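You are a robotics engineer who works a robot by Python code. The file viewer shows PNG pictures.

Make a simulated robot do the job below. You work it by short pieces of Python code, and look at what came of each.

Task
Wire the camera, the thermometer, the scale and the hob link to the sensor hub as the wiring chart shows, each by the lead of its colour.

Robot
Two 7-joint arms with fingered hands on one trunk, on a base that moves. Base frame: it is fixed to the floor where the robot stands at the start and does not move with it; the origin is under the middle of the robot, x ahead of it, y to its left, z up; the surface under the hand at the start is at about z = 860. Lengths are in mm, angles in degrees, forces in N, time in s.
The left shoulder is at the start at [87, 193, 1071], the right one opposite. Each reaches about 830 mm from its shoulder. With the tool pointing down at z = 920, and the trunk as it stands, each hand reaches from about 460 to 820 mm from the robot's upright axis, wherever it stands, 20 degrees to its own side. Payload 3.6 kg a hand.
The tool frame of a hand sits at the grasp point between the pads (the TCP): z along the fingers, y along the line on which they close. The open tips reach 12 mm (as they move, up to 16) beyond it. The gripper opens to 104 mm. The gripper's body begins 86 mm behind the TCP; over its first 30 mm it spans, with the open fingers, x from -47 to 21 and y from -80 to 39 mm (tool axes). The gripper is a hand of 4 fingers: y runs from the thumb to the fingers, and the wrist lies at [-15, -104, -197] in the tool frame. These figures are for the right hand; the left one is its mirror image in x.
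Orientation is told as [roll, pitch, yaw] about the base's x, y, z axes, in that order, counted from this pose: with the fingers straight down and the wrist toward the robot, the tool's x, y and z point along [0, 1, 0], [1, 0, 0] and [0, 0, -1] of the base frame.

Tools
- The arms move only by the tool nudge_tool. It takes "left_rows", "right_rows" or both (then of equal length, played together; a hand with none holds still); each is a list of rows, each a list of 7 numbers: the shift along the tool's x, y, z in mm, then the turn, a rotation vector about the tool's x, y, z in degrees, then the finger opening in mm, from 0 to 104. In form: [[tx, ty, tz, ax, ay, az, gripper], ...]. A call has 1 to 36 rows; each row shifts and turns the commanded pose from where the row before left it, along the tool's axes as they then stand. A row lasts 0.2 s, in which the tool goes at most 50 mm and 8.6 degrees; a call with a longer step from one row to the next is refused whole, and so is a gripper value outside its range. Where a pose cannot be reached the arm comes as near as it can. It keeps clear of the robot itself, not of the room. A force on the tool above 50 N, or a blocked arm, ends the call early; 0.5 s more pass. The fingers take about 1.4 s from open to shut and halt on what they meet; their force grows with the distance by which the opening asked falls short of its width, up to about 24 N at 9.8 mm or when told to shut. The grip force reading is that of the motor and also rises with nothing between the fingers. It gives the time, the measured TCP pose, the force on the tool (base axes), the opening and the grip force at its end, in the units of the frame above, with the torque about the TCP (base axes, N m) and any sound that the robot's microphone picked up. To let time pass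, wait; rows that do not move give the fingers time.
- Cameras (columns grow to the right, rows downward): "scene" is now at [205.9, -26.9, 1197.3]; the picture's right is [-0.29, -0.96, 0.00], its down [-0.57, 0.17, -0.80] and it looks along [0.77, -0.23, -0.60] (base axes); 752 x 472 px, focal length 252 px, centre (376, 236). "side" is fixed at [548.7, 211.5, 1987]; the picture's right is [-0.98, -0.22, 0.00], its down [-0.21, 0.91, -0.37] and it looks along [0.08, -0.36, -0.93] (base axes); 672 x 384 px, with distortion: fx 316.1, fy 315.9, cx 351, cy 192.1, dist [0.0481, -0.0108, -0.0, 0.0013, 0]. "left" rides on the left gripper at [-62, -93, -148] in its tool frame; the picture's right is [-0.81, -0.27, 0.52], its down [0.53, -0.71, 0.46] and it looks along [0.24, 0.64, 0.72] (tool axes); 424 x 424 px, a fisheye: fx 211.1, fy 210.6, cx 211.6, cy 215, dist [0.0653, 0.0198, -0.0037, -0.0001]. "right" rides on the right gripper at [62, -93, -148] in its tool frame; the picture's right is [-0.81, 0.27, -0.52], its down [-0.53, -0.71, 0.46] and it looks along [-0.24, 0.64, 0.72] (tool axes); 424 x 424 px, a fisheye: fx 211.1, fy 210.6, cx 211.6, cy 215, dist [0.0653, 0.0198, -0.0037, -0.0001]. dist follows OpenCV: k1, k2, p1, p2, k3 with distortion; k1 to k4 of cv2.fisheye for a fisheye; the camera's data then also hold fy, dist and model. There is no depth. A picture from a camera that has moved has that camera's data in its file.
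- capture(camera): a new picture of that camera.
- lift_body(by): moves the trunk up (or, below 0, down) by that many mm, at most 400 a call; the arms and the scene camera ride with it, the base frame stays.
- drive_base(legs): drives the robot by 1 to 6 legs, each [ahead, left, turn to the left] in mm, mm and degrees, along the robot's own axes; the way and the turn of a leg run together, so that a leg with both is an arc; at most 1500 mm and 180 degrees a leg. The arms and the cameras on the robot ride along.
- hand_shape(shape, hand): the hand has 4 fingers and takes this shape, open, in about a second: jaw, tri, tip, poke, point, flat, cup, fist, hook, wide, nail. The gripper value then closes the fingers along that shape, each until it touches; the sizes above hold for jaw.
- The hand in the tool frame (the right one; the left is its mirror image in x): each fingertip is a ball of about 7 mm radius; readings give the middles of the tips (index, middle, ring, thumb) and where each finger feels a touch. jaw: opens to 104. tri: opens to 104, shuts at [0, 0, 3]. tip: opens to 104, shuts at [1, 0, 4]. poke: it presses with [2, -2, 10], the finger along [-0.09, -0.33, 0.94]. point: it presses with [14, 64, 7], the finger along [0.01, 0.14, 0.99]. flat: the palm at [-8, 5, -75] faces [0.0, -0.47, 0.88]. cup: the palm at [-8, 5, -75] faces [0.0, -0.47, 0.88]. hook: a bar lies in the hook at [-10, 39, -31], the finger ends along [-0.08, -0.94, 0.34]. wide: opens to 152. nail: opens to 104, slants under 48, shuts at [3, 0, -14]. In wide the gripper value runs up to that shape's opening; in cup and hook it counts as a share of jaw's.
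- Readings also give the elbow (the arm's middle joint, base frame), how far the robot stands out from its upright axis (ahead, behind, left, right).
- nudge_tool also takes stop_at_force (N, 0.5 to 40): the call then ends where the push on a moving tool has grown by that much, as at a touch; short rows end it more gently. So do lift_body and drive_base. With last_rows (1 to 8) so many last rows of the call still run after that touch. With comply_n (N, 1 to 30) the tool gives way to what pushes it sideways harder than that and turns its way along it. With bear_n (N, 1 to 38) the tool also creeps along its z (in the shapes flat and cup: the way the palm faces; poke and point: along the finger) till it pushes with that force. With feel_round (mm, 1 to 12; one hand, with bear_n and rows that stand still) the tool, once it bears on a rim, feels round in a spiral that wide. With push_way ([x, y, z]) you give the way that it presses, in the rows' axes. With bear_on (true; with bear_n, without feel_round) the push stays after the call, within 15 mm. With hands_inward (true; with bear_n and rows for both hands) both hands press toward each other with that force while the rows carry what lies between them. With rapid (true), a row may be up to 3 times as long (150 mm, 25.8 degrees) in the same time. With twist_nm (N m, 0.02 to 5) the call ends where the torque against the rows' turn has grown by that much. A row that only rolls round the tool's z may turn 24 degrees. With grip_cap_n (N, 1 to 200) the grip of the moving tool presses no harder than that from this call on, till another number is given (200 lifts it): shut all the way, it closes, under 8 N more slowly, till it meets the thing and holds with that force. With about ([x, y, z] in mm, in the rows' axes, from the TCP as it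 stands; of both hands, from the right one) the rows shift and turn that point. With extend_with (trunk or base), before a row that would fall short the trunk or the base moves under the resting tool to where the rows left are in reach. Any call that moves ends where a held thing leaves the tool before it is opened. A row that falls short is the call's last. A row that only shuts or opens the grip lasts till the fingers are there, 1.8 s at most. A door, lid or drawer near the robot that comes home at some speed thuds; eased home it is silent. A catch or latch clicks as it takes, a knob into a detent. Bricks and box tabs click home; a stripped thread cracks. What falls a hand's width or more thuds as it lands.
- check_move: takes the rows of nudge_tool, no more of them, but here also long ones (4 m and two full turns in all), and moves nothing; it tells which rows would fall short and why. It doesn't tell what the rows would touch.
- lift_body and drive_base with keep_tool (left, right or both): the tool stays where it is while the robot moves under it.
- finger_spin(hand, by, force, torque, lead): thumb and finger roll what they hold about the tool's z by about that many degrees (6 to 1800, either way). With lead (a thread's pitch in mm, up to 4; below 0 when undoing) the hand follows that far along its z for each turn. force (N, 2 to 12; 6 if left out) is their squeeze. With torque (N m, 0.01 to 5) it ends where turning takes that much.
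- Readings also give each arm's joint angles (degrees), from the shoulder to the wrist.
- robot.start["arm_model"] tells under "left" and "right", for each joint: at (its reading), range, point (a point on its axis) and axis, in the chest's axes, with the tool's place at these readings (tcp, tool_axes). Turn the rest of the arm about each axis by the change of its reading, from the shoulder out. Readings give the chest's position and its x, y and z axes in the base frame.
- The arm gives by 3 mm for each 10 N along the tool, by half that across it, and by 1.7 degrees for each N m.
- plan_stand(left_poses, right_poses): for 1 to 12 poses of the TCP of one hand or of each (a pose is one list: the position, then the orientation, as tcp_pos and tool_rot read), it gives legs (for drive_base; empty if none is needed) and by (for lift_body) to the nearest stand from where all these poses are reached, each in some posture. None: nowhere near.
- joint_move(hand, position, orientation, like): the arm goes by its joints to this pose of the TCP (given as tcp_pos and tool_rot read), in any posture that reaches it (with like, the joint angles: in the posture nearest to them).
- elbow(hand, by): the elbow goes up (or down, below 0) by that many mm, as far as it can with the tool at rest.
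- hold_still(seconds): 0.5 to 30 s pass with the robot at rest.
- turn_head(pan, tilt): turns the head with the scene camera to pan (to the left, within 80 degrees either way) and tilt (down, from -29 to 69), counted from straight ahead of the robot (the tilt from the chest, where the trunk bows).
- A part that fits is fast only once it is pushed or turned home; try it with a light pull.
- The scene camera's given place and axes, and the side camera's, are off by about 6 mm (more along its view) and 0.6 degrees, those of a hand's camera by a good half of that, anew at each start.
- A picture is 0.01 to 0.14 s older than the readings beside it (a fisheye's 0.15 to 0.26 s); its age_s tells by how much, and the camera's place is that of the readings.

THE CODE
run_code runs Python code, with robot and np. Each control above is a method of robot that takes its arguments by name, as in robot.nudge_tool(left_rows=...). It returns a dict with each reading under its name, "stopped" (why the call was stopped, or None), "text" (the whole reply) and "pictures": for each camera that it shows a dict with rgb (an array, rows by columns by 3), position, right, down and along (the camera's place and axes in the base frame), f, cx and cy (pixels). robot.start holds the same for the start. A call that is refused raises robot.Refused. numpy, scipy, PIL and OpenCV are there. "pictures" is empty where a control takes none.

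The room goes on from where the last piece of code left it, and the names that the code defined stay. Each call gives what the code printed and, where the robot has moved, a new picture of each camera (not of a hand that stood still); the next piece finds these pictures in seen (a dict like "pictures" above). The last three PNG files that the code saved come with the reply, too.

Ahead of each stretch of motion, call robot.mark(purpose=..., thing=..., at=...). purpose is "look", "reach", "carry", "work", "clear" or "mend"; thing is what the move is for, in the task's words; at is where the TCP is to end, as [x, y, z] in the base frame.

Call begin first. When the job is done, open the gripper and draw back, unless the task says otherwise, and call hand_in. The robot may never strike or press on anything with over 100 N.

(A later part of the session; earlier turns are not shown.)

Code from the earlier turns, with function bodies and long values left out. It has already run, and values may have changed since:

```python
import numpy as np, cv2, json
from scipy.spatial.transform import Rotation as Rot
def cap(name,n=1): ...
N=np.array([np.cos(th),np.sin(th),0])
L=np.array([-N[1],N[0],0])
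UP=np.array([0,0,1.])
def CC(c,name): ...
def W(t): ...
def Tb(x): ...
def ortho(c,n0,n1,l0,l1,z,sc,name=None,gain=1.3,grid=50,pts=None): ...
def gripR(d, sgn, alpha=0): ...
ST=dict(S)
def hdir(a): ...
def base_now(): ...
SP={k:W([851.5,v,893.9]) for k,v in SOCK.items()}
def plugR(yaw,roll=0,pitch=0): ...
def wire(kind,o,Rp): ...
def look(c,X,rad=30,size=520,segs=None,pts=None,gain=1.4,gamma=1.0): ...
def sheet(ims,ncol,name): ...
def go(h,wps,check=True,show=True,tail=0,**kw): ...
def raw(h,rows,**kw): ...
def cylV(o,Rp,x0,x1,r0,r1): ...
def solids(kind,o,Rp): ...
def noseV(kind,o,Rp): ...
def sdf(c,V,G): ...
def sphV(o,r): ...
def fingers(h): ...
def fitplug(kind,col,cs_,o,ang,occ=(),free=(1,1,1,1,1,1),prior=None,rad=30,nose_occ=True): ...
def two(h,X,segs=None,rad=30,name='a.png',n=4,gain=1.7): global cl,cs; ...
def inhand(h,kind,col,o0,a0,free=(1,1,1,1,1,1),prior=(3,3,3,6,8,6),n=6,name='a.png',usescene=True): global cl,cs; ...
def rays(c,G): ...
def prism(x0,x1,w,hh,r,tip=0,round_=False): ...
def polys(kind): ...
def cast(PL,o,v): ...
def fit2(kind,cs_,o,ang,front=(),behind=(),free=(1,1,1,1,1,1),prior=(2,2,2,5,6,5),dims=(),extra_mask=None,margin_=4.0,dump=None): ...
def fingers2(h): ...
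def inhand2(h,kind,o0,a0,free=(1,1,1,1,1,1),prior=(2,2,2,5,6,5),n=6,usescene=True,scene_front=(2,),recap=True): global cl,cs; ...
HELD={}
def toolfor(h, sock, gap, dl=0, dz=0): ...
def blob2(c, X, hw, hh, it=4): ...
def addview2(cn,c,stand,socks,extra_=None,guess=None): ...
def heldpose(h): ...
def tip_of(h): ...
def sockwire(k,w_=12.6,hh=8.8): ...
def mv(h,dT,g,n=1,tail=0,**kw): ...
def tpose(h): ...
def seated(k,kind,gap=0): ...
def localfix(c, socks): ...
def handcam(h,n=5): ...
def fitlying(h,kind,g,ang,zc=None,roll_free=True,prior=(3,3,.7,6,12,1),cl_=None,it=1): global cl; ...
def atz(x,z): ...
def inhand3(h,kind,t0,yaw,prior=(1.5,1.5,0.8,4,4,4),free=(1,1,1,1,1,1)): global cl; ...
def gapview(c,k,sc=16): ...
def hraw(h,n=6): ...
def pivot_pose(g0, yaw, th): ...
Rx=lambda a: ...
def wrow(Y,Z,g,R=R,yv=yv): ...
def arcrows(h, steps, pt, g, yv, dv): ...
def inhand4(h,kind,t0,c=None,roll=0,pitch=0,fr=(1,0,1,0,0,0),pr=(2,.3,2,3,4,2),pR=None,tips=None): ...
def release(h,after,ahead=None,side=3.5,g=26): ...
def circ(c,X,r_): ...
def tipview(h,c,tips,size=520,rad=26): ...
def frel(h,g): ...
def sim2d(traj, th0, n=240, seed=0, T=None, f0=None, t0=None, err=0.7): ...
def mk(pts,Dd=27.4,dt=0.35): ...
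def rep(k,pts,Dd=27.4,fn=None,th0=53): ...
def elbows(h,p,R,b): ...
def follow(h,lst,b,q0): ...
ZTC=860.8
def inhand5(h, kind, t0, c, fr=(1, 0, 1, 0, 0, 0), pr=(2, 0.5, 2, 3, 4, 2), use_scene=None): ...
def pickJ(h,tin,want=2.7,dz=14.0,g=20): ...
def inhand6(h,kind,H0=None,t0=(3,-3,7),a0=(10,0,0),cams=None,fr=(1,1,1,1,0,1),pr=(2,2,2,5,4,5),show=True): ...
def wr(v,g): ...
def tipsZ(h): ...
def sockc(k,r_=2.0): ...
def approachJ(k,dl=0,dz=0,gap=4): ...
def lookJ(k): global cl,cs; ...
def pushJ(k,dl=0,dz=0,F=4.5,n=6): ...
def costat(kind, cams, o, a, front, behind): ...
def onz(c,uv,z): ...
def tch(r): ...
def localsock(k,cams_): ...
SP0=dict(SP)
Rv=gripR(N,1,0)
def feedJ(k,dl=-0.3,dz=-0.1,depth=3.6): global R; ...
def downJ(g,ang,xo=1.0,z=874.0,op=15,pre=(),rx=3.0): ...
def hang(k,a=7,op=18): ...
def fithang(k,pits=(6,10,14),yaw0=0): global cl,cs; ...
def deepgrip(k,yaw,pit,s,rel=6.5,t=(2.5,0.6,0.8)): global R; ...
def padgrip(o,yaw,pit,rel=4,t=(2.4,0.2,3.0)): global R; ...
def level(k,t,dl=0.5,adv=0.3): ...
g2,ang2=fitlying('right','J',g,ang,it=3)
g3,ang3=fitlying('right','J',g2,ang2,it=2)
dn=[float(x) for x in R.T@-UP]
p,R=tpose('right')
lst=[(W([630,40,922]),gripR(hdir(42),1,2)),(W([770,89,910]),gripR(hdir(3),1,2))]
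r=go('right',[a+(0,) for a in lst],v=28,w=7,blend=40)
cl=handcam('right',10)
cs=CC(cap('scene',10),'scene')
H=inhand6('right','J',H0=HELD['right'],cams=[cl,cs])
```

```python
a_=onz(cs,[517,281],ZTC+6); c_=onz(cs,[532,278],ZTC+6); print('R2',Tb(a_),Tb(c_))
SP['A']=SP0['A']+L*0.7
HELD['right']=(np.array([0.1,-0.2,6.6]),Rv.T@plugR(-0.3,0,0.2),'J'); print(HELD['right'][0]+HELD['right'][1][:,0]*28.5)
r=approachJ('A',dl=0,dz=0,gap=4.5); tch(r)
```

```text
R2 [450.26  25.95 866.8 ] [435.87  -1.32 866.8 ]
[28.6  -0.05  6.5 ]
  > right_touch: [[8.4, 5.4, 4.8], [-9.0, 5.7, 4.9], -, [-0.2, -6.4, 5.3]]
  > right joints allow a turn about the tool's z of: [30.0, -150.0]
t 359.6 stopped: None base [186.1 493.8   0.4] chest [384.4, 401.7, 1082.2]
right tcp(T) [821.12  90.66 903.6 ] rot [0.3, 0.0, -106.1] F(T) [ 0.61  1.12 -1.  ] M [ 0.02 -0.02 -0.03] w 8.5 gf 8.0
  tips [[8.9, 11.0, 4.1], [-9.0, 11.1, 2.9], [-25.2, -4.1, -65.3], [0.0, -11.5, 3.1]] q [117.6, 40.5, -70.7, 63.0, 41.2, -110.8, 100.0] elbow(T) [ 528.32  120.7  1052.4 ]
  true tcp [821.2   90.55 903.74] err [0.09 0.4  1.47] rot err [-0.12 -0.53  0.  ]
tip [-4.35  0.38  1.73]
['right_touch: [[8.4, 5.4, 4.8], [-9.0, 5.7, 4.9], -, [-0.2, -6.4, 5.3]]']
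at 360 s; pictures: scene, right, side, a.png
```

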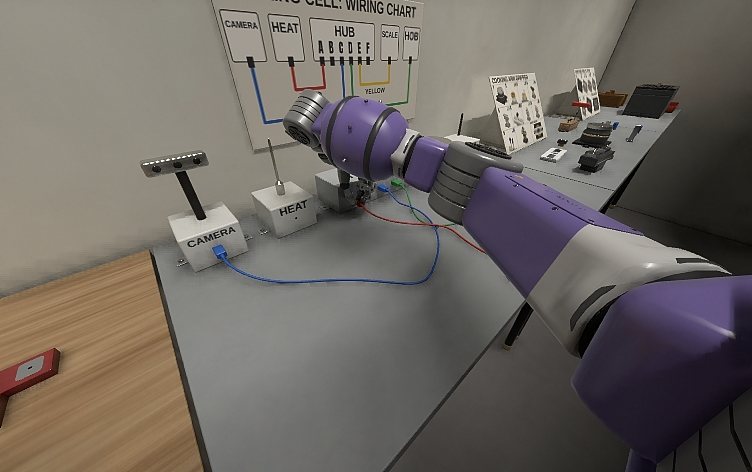

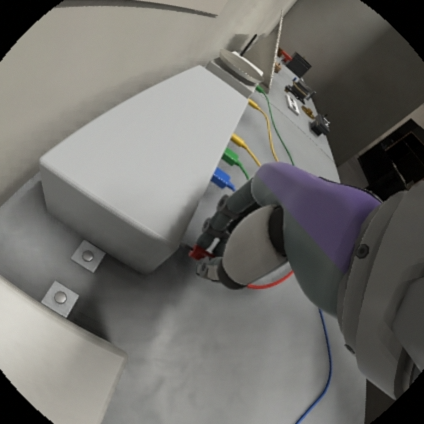

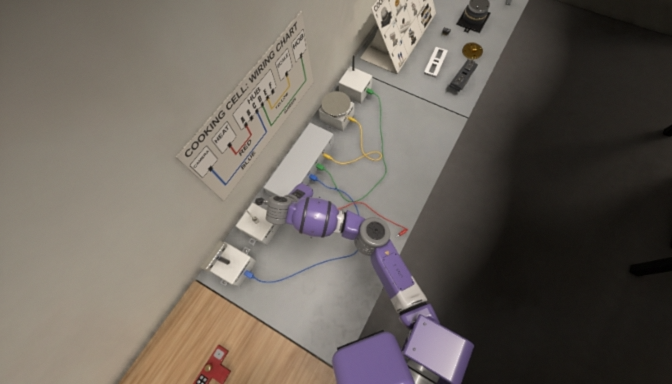

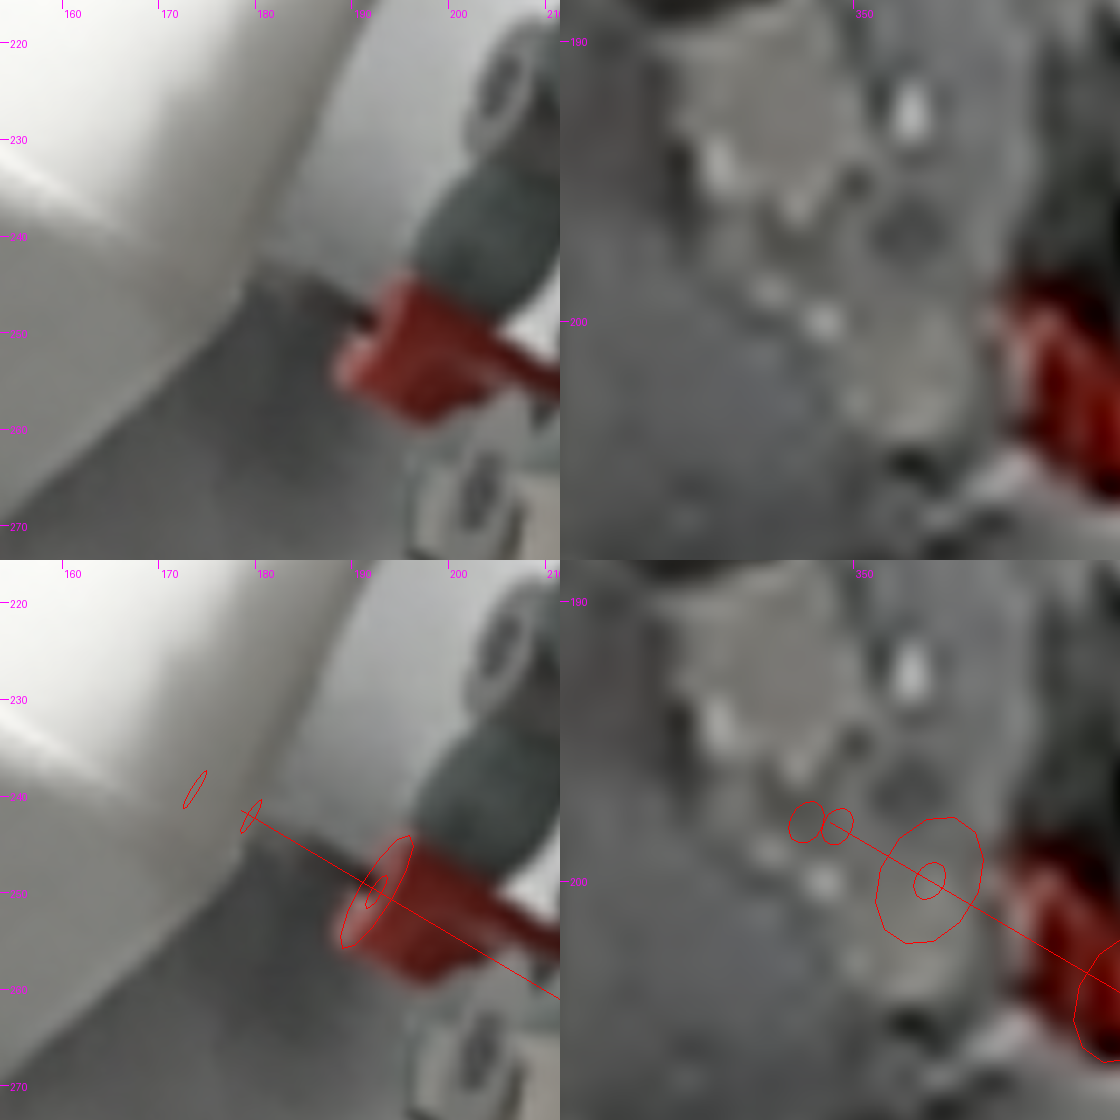

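```python
robot.mark(purpose='work',thing='red lead, plug into hub A',at=[float(x) for x in toolfor('right','A',-14.5)[0]])
r=feedJ('A',dl=-0.1,dz=-0.2,depth=5.4); lookJ('A')
```

```text
> left_mean force: [0.51, 0.3, -0.27]
  > right_mean force: [-1.19, -0.27, 0.79]
  > right_touch: [[8.6, 6.4, 4.8], [-9.4, 6.2, 5.3], -, [0.1, -5.7, 4.8]]
  > right joints allow a turn about the tool's z of: [20.0, -150.0]
t 361.6 stopped: None base [186.1 493.8   0.4] chest [384.1, 401.8, 1082.2]
right tcp(T) [829.54  88.97 901.  ] rot [0.4, -0.1, -106.0] F(T) [-1.7   0.12  1.5 ] M [-0.04  0.02 -0.01] w 8.5 gf 7.7
  tips [[9.3, 9.4, 4.1], [-9.0, 11.5, 4.2], [-25.2, -4.1, -65.3], [0.0, -11.5, 3.1]] q [118.1, 38.5, -70.9, 58.9, 40.4, -109.1, 98.6] elbow(T) [ 532.07  130.98 1052.6 ]
  true tcp [829.67  89.61 900.94]
['right_touch: [[8.6, 6.4, 4.8], [-9.4, 6.2, 5.3], -, [0.1, -5.7, 4.8]]']
tip [ 4.13 -0.51 -1.03]
tip [ 4.13 -0.51 -1.03]
at 362 s; pictures: scene, right, side, a.png
```

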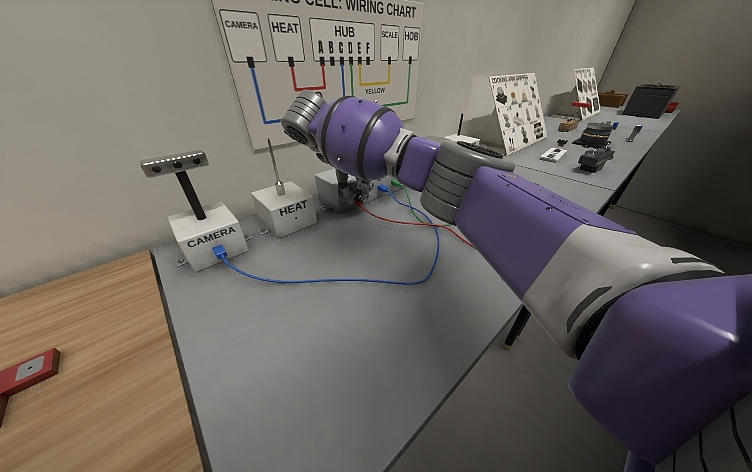

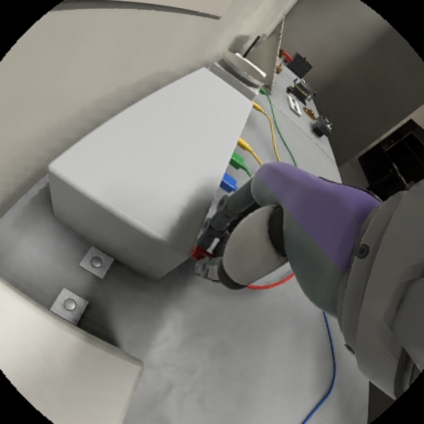

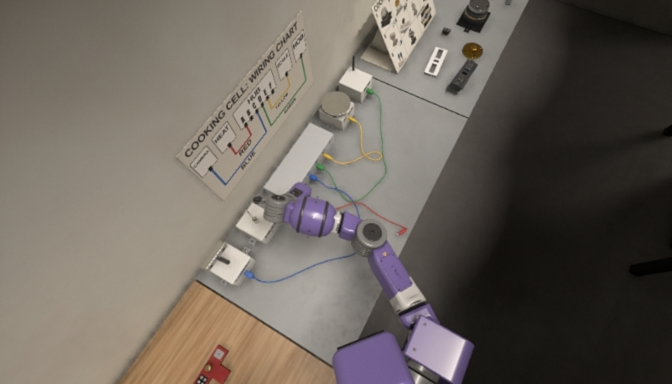

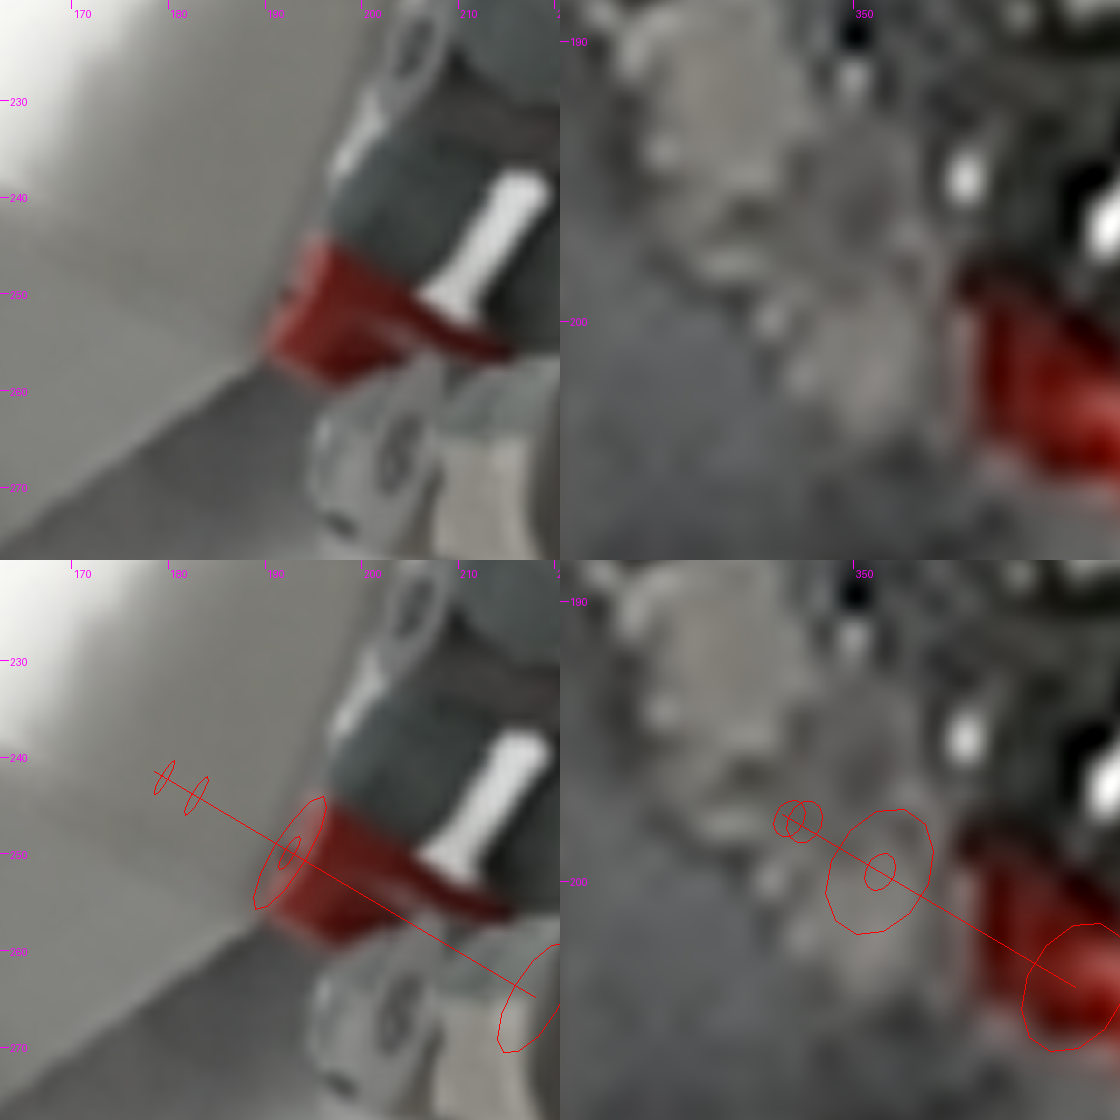

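```python
p,R=tpose('right')
r=raw('right',[wr(UP*0.5+N*0.5,0)]+[[0]*7]*2,bear_n=2.8,push_way=[float(x) for x in R.T@N]); tch(r); print('tip',Tb(tip_of('right')-SP['A']))
if not r['stopped']:
    r=hang('A',a=7,op=17); HG=fithang('A',pits=(5,9,13))
```

```text
> left_mean force: [0.45, -0.03, 0.14]
  > right_mean force: [-2.12, 0.74, 0.03]
  > right_touch: [[9.5, 6.7, 5.7], [-8.6, 6.5, 4.2], -, [-0.2, -5.3, 4.9]]
  > right joints allow a turn about the tool's z of: [20.0, -140.0]
t 362.4 stopped: None base [186.1 493.8   0.4] chest [384.3, 401.7, 1082.2]
right tcp(T) [829.32  90.05 901.8 ] rot [0.4, -0.1, -106.0] F(T) [-0.25  0.14  0.7 ] M [0.03 0.04 0.01] w 8.1 gf 8.0
  tips [[9.3, 9.4, 4.1], [-9.0, 11.5, 4.2], [-25.2, -4.1, -65.3], [0.0, -11.5, 3.1]] q [118.2, 38.5, -70.9, 58.8, 40.4, -109.1, 98.5] elbow(T) [ 530.96  132.63 1052.2 ]
  true tcp [829.11  89.63 901.68]
['right_touch: [[9.5, 6.7, 5.7], [-8.6, 6.5, 4.2], -, [-0.2, -5.3, 4.9]]']
tip [ 3.57 -0.5  -0.29]
  > left_mean force: [-0.26, -0.14, -0.2]
  > right_mean force: [0.2, 0.11, -0.1]
  > right joints allow a turn about the tool's z of: [40.0, -160.0]
t 364.6 stopped: None base [186.1 493.8   0.4] chest [384.3, 401.8, 1082.2]
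right tcp(T) [830.04  89.74 899.2 ] rot [7.1, 0.1, -106.2] F(T) [-0.19 -0.06  0.3 ] M [ 0.01  0.   -0.01] w 16.8 gf 0.1
  tips [[8.9, 14.1, 4.4], [-8.5, 15.8, 4.0], [-24.8, -7.1, -56.1], [-0.3, -17.7, 3.0]] q [115.0, 43.3, -68.6, 68.5, 39.7, -107.2, 105.5] elbow(T) [ 516.15  108.57 1041.1 ]
  true tcp [830.18  89.88 899.07]
[]
5 [-23.74   0.95  -2.08] [-1.2  0.   5. ] 845 cross [0.   0.45 0.  ] yaw by pivot -2.3 in tool [-0.41 -1.41  5.47]
9 [-23.74  -0.17  -3.76] [1.6 0.  9. ] 795 cross [-0.   0.5  0. ] yaw by pivot 0.4 in tool [-0.63 -0.29  7.13]
13 [-23.81  -1.29  -5.48] [ 4.3  0.  13. ] 747 cross [-0.    0.49  0.03] yaw by pivot 3.1 in tool [-0.91  0.83  8.83]
at 365 s; pictures: scene, right, side, a.png
```

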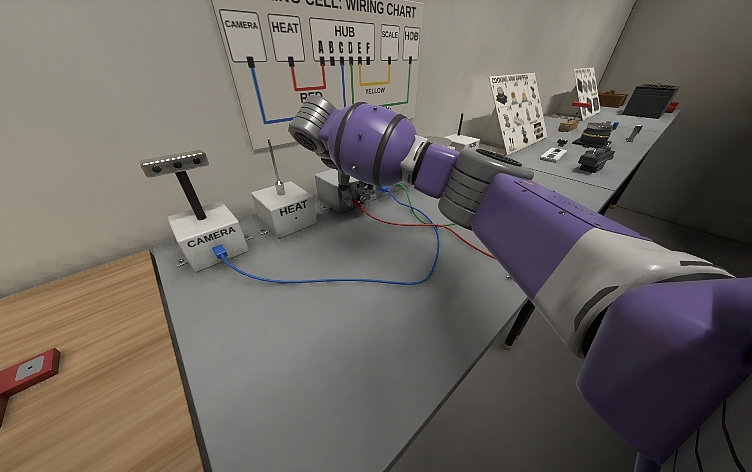

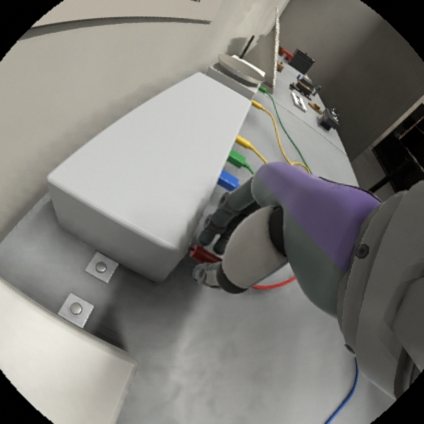

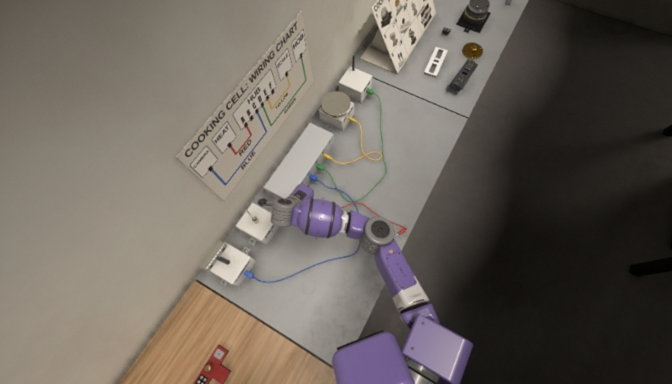

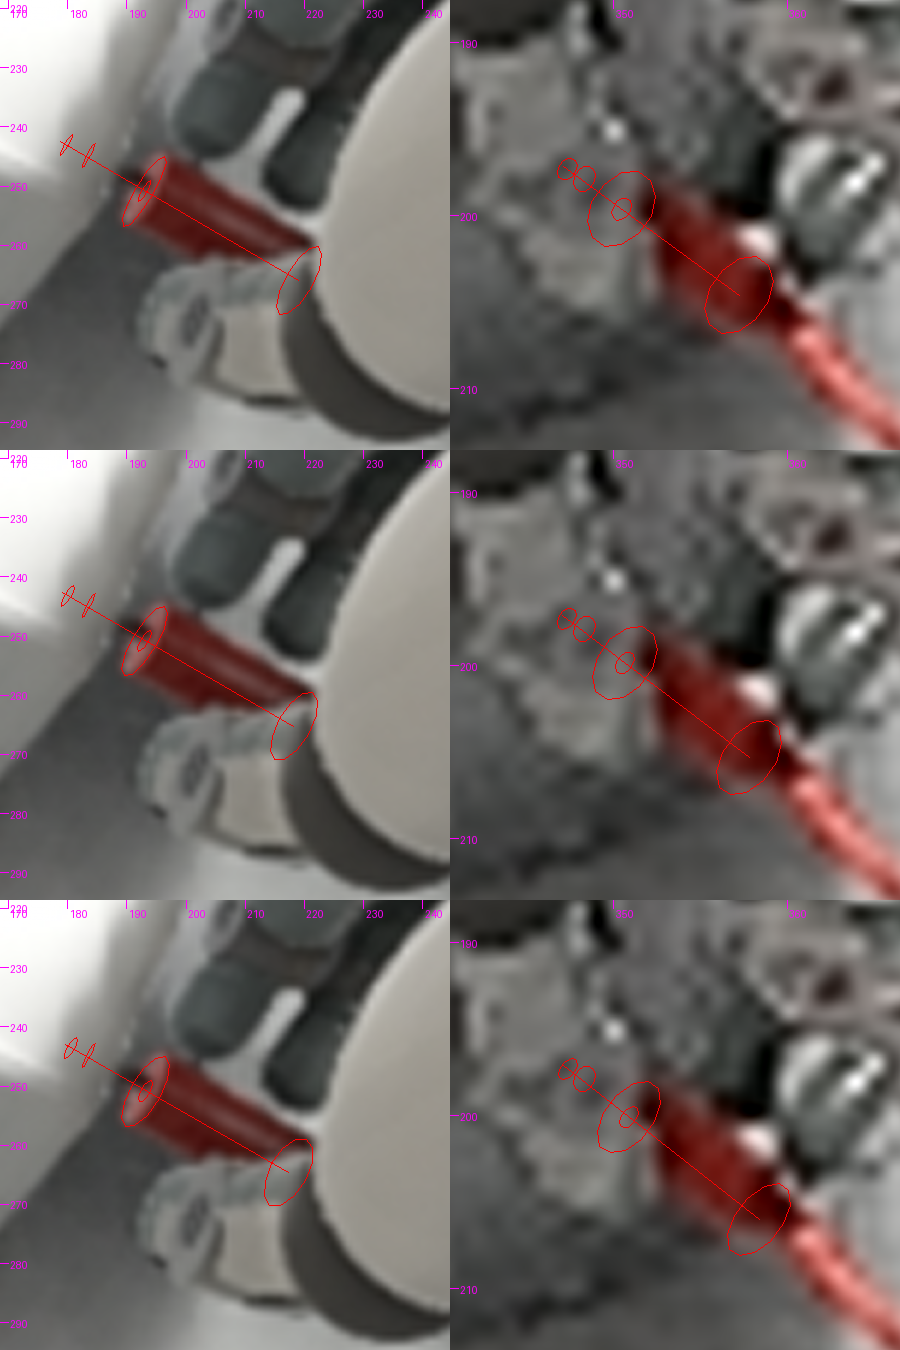

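```python
oH=SP['A']+W([-23.75,0.1,-3.4])-W([0,0,0])
pg=padgrip(oH,-1.5,8,t=(2.4,0.2,3.5))
p,R=tpose('right'); tt=R.T@(oH-p)
if 2.5<tt[2]<4.5 and 1.3<tt[0]<3.5:
    r=raw('right',[[0,0,0,0,0,0,12],[0,0,0,0,0,0,7],[0]*7,[0]*7],grip_cap_n=9); tch(r)
HG=fithang('A',pits=(4,8,12))
```

```text
> left_mean force: [-0.2, -0.51, -0.03]
  > right_mean force: [-0.29, -0.11, -0.06]
  > right joints allow a turn about the tool's z of: [50.0, -170.0]
t 365.9 stopped: None base [186.1 493.8   0.4] chest [384.4, 401.8, 1082.2]
right tcp(T) [826.55  89.55 893.8 ] rot [12.1, -0.1, -107.7] F(T) [ 0.47 -0.17  0.6 ] M [ 0.02  0.01 -0.02] w 16.8 gf 0.0
  tips [[8.9, 14.1, 4.4], [-8.5, 15.8, 4.0], [-25.2, -7.0, -55.1], [-0.3, -17.7, 3.0]] q [112.3, 46.3, -67.2, 75.1, 38.6, -106.5, 111.9] elbow(T) [ 506.83   95.61 1032.9 ]
  true tcp [826.61  89.17 895.01] err [-0.76 -1.56 -0.19] rot err [-0.12 -0.06  0.14]
[]
plug in tool [ 3.14 -1.38  3.47]
  > left_mean force: [0.35, 0.11, -0.11]
  > right_mean force: [0.07, 0.08, 0.07]
  > right_touch: [[8.0, 6.9, 2.9], [-8.6, 7.7, 0.5], -, [2.0, -4.7, 1.6]]
  > right joints allow a turn about the tool's z of: [50.0, -170.0]
t 367.4 stopped: None base [186.1 493.8   0.4] chest [384.4, 401.8, 1082.2]
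right tcp(T) [826.59  89.77 893.8 ] rot [12.1, -0.1, -107.7] F(T) [-0.19  0.99  0.  ] M [0.   0.03 0.02] w 13.5 gf 8.7
  tips [[7.5, 11.7, 3.2], [-9.3, 12.9, 3.3], [-24.7, -5.5, -64.1], [-0.1, -10.2, 1.9]] q [112.4, 46.2, -67.3, 75.1, 38.6, -106.5, 111.9] elbow(T) [ 506.83   95.61 1032.9 ]
  true tcp [826.66  89.4  894.96]
['right_touch: [[8.0, 6.9, 2.9], [-8.6, 7.7, 0.5], -, [2.0, -4.7, 1.6]]']
4 [-23.81  -3.16  -1.68] [8.4 0.  4. ] 1022 cross [-0.    0.36 -0.  ] yaw by pivot 7.6 in tool [3.48 2.12 1.74]
8 [-24.21  -4.25  -3.42] [10.  0.  8.] 926 cross [0.   0.03 0.03] yaw by pivot 9.9 in tool [2.75 3.21 3.36]
12 [-24.61  -5.3   -5.34] [12.7  0.  12. ] 940 cross [-0.    0.27  0.02] yaw by pivot 12.1 in tool [1.98 4.26 5.17]
at 367 s; pictures: scene, right, side, a.png
```

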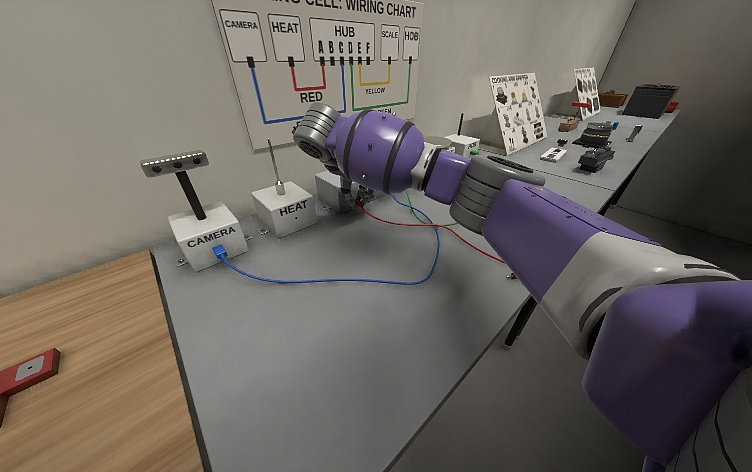

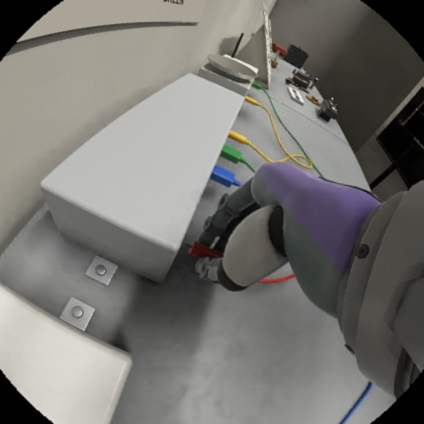

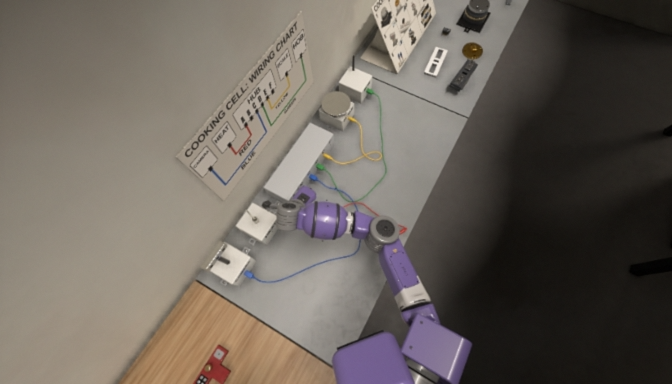

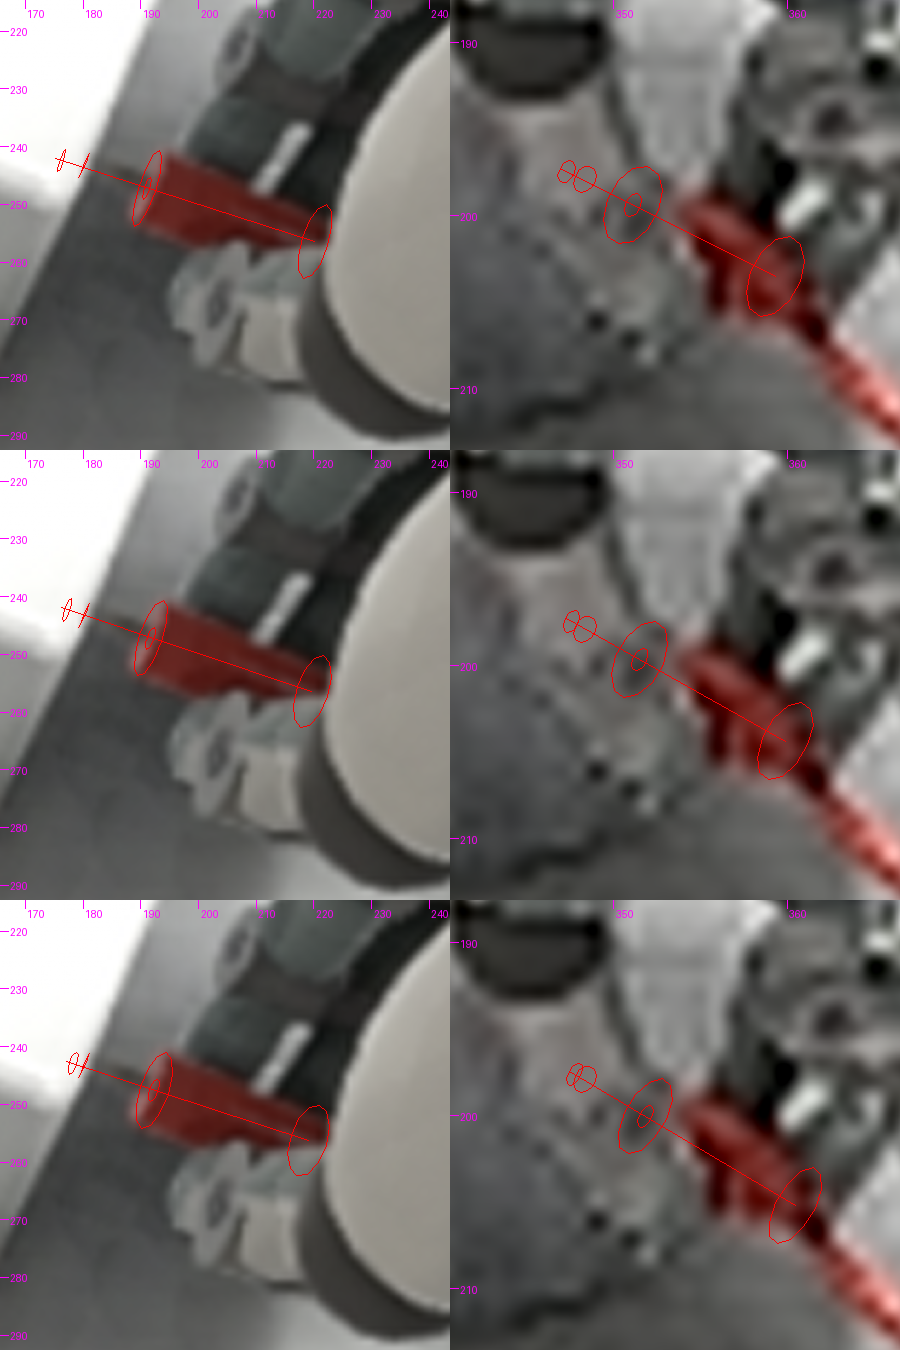

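```python
p,R=tpose('right'); t=np.array([3.4,1.7,1.2]); o=p+R@t; d=SP['A']+L*0.3-o; s=np.linalg.norm(d); dT=Tb(d/s)
yaw=np.degrees(np.arctan2(dT[1],dT[0])); pit=np.degrees(np.arcsin(dT[2])); print(s,yaw,pit)
HELD['right']=(t,R.T@plugR(yaw,0,pit),'J')
P=SP['A']+N*1.5; Q=Rot.from_rotvec(-UP*np.radians(yaw+0.5)).as_matrix()
r=go('right',[(P+Q@(p-P)+N*0.6,Q@R,0)],v=4,w=4,tail=2,grip_cap_n=15); tch(r); lookJ('A')
```

```text
24.20883147749813 7.216858842076492 2.775532981649246
  > left_mean force: [0.2, -0.17, 0.08]
  > right_mean force: [-1.71, 0.22, 0.39]
  > right_touch: [[8.9, 7.0, 3.5], [-9.7, 8.6, 3.0], -, [0.2, -5.2, 2.3]]
  > right joints allow a turn about the tool's z of: [40.0, -180.0]
t 368.7 stopped: None base [186.1 493.8   0.4] chest [384.1, 401.7, 1082.2]
right tcp(T) [827.4   95.53 894.2 ] rot [12.0, 0.1, -115.5] F(T) [-2.22 -0.24  0.1 ] M [ 0.02 -0.02  0.02] w 10.5 gf 15.0
  tips [[9.4, 10.8, 2.1], [-9.7, 11.9, 3.6], [-25.1, -3.9, -65.8], [-0.1, -10.2, 1.9]] q [113.0, 42.3, -66.8, 70.1, 37.4, -110.7, 116.8] elbow(T) [ 521.71  110.93 1033.8 ]
  true tcp [827.29  95.07 894.62] err [-0.11  1.76 -0.34] rot err [ 0.14 -0.01 -0.09]
['right_touch: [[8.9, 7.0, 3.5], [-9.7, 8.6, 3.0], -, [0.2, -5.2, 2.3]]']
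tip [ 4.83  2.17 -0.13]
at 369 s; pictures: scene, right, side, a.png
```

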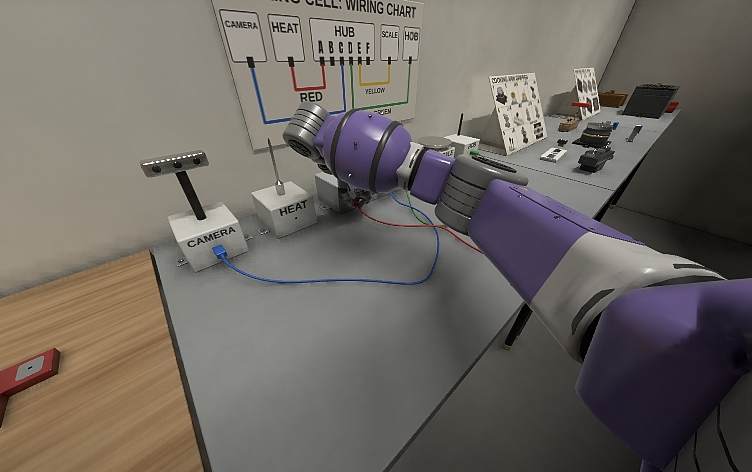

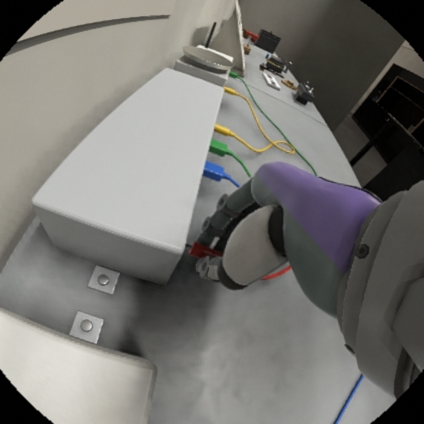

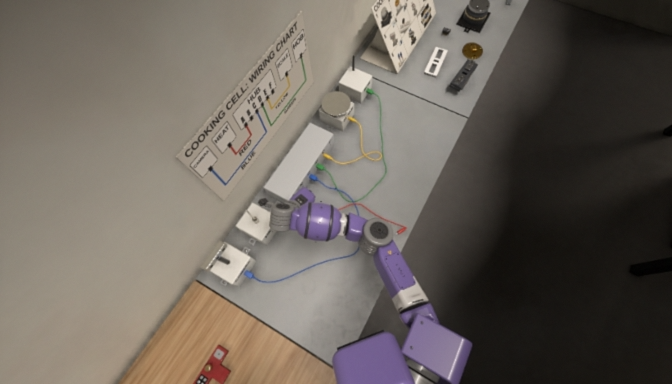

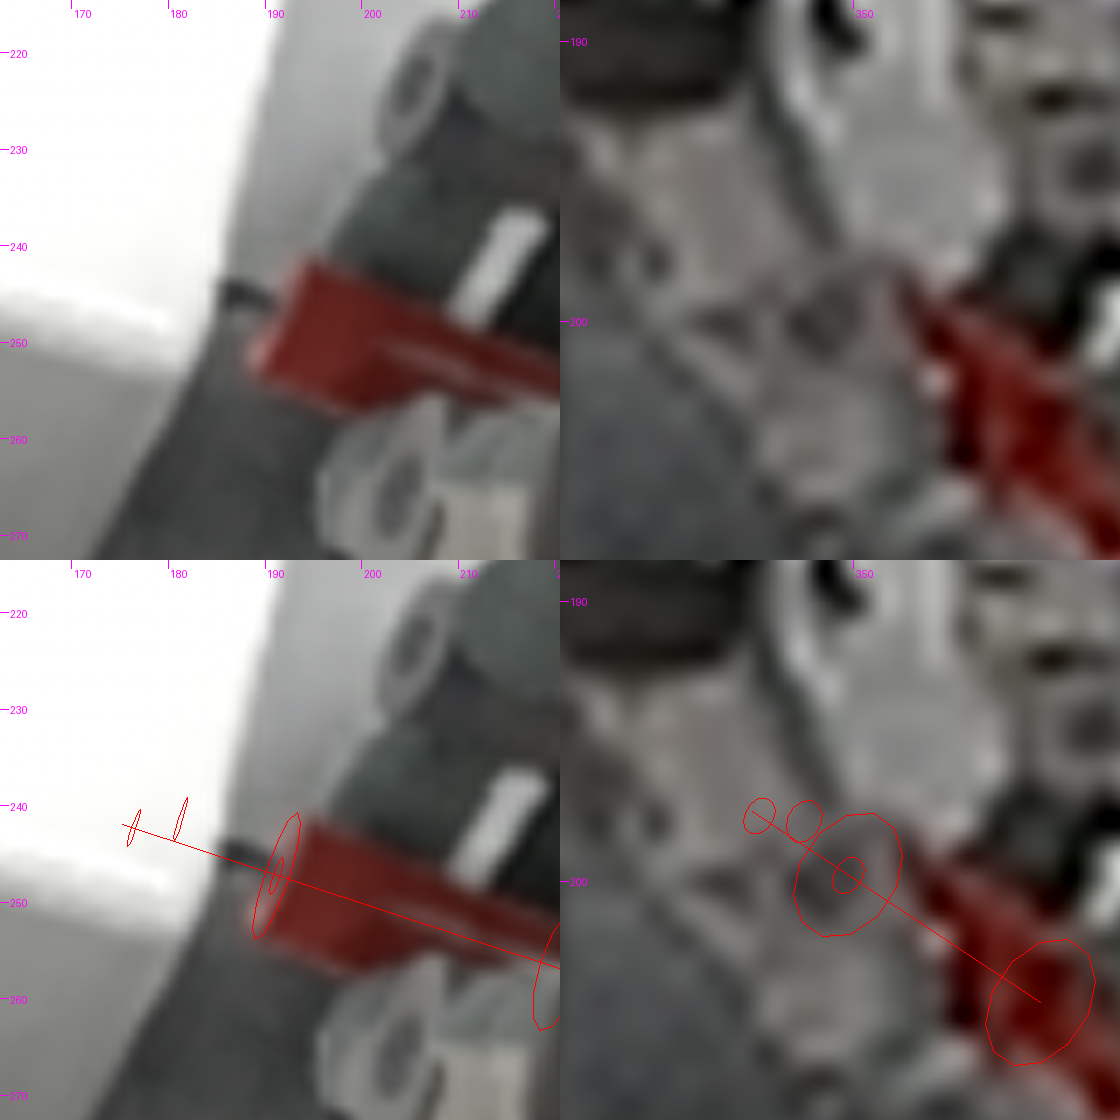

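```python
p,R=tpose('right'); P=SP['A']+N*1.5; Q=Rot.from_rotvec(L*np.radians(4)+UP*np.radians(3.5)).as_matrix()
r=go('right',[(P+Q@(p-P)+N*0.3,Q@R,0)],v=4,w=4,tail=1,grip_cap_n=200); tch(r)
if not r['stopped']:
    p,R=tpose('right'); o=p+R@np.array([3.3,1.5,1.8]); e=Tb(o-SP['A']); print('centre off axis',e)
    cor=-L*np.clip(e[1]-0.3,-1.2,1.2)*0.7-UP*np.clip(e[2]+0.4,-1.2,1.2)*0.7
    r=raw('right',[wr(cor,0)]+[[0]*7]*8,bear_n=14,push_way=[float(x) for x in R.T@N]); tch(r)
lookJ('A')
```

```text
> right_touch: [[7.4, 7.2, 2.6], [-9.3, 6.9, 1.9], -, [-0.4, -4.9, 2.4]]
  > right joints allow a turn about the tool's z of: [30.0, -170.0]
t 369.8 stopped: None base [186.1 493.8   0.4] chest [384.1, 401.9, 1082.2]
right tcp(T) [827.09  92.31 897.  ] rot [8.2, -0.7, -112.3] F(T) [-1.25  1.4  -0.2 ] M [0.   0.   0.03] w 9.0 gf 23.9
  tips [[7.4, 11.1, 2.6], [-9.7, 11.9, 3.6], [-25.1, -3.9, -65.8], [-0.1, -10.2, 1.9]] q [114.4, 41.3, -67.8, 67.1, 37.8, -110.4, 110.8] elbow(T) [ 523.56  114.19 1038.2 ]
  true tcp [828.07  92.52 897.59] err [ 0.72 -0.8   0.98] rot err [-0.27 -0.19 -0.26]
['right_touch: [[7.4, 7.2, 2.6], [-9.3, 6.9, 1.9], -, [-0.4, -4.9, 2.4]]']
centre off axis [-22.76   0.3    0.63]
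  > left_mean force: [0.0, 0.0, 0.0]
  > right_mean force: [-6.54, 2.38, 0.64]
  > right_touch: [[8.8, 5.5, 2.9], [-9.5, 7.9, 2.1], -, [-0.1, -5.0, 1.4]]
  > right joints allow a turn about the tool's z of: [30.0, -160.0]
t 372.0 stopped: None base [186.1 493.8   0.4] chest [382.7, 402.7, 1082.5]
right tcp(T) [835.12  91.24 897.  ] rot [8.0, -0.9, -112.1] F(T) [-10.38  -0.87   0.2 ] M [ 0.02 -0.02 -0.04] w 8.6 gf 24.1
  tips [[8.6, 10.2, 2.7], [-8.9, 11.4, 4.3], [-25.1, -3.9, -65.8], [-1.7, -9.1, 2.0]] q [114.9, 39.6, -68.0, 63.4, 37.2, -109.0, 109.2] elbow(T) [ 528.99  123.71 1041.  ]
  true tcp [834.71  90.73 896.54]
['right_touch: [[8.8, 5.5, 2.9], [-9.5, 7.9, 2.1], -, [-0.1, -5.0, 1.4]]']
tip [12.33 -0.27 -0.5 ]
at 372 s; pictures: scene, right, side, a.png
```

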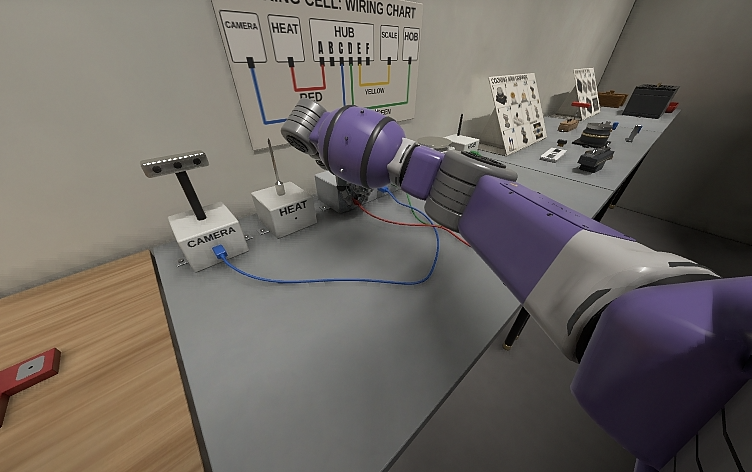

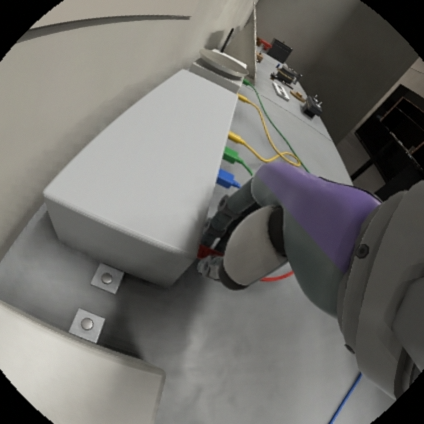

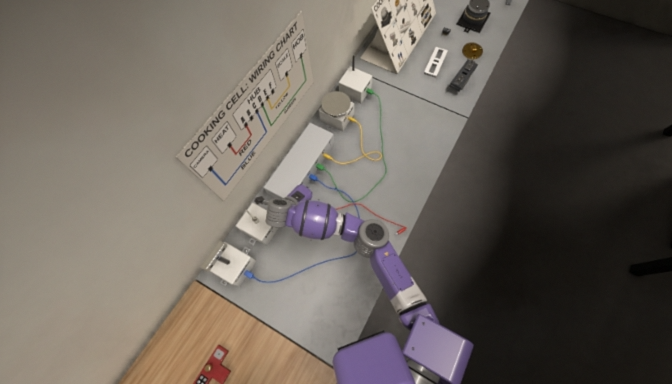

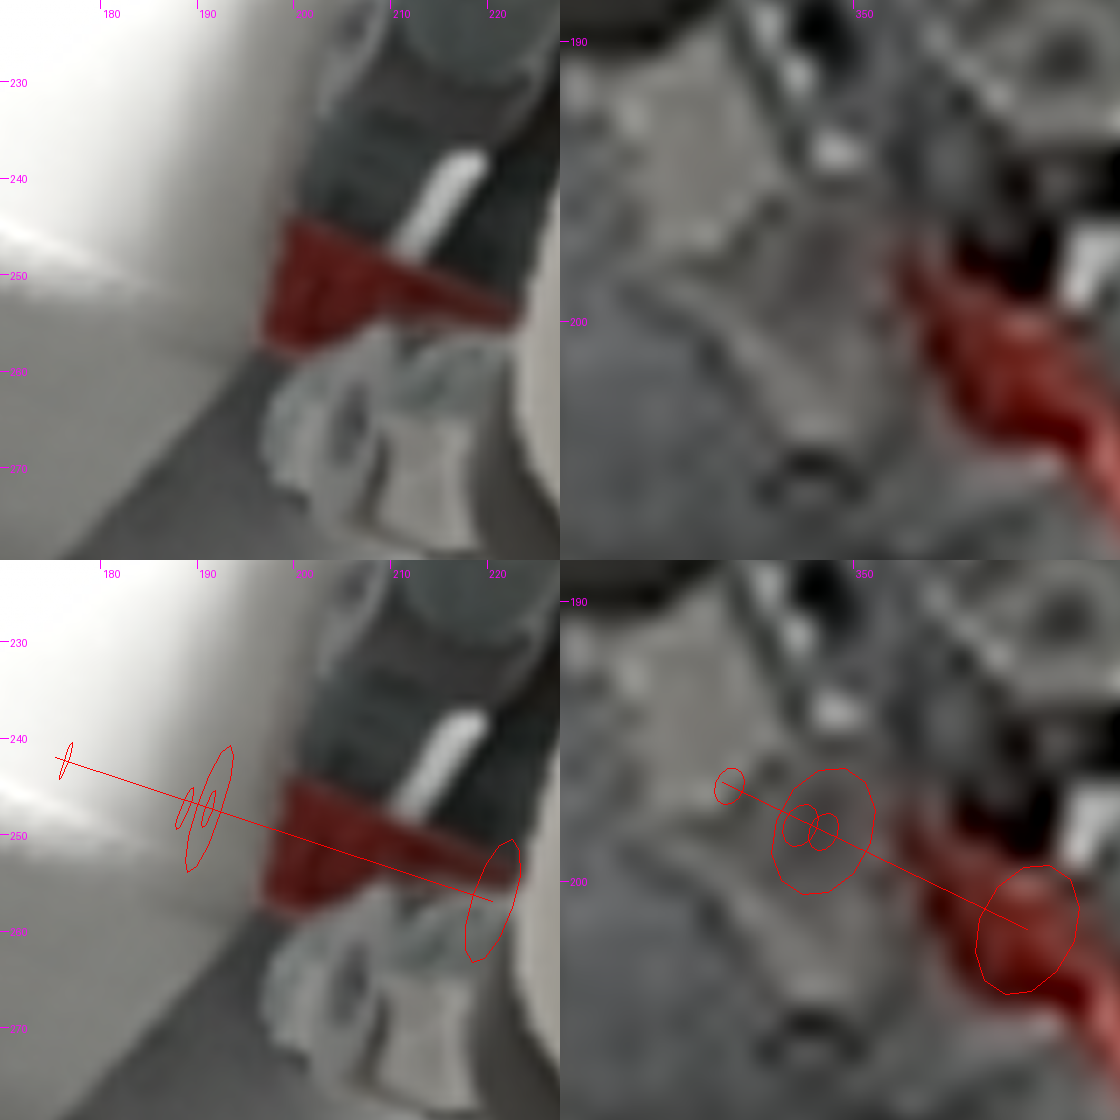

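```python
p,R=tpose('right')
r=raw('right',[wr(L*0.15,0)]*3+[[0]*7]*5,bear_n=17,push_way=[float(x) for x in R.T@N]); tch(r)
cs=CC(cap('scene',8),'scene'); sd=CC(cap('side',10),'side')
ortho(sd,380,900,-160,330,ZTC+5,2.0,'a.png')
```

```text
> left_mean force: [0.02, -0.03, 0.03]
  > right_mean force: [-11.43, 2.62, 0.81]
  > right_touch: [[8.1, 5.9, 4.0], [-7.9, 7.4, 1.9], -, [-0.4, -6.1, 2.0]]
  > right joints allow a turn about the tool's z of: [20.0, -160.0]
  > heard: snap
t 373.8 stopped: None base [186.1 493.8   0.4] chest [382.3, 402.7, 1082.5]
right tcp(T) [839.03  91.76 896.6 ] rot [7.8, -0.7, -112.3] F(T) [-16.16  -0.69   0.7 ] M [ 0.02  0.05 -0.05] w 8.5 gf 24.5
  tips [[7.8, 10.5, 2.8], [-7.2, 11.8, 3.0], [-25.1, -3.9, -65.8], [-1.3, -9.1, 1.8]] q [115.4, 38.3, -68.1, 60.8, 36.7, -108.3, 108.5] elbow(T) [ 537.07  132.03 1041.5 ]
  true tcp [839.82  91.23 897.29]
['right_touch: [[8.1, 5.9, 4.0], [-7.9, 7.4, 1.9], -, [-0.4, -6.1, 2.0]]', 'heard: snap']
at 374 s; pictures: scene, right, side, a.png
```

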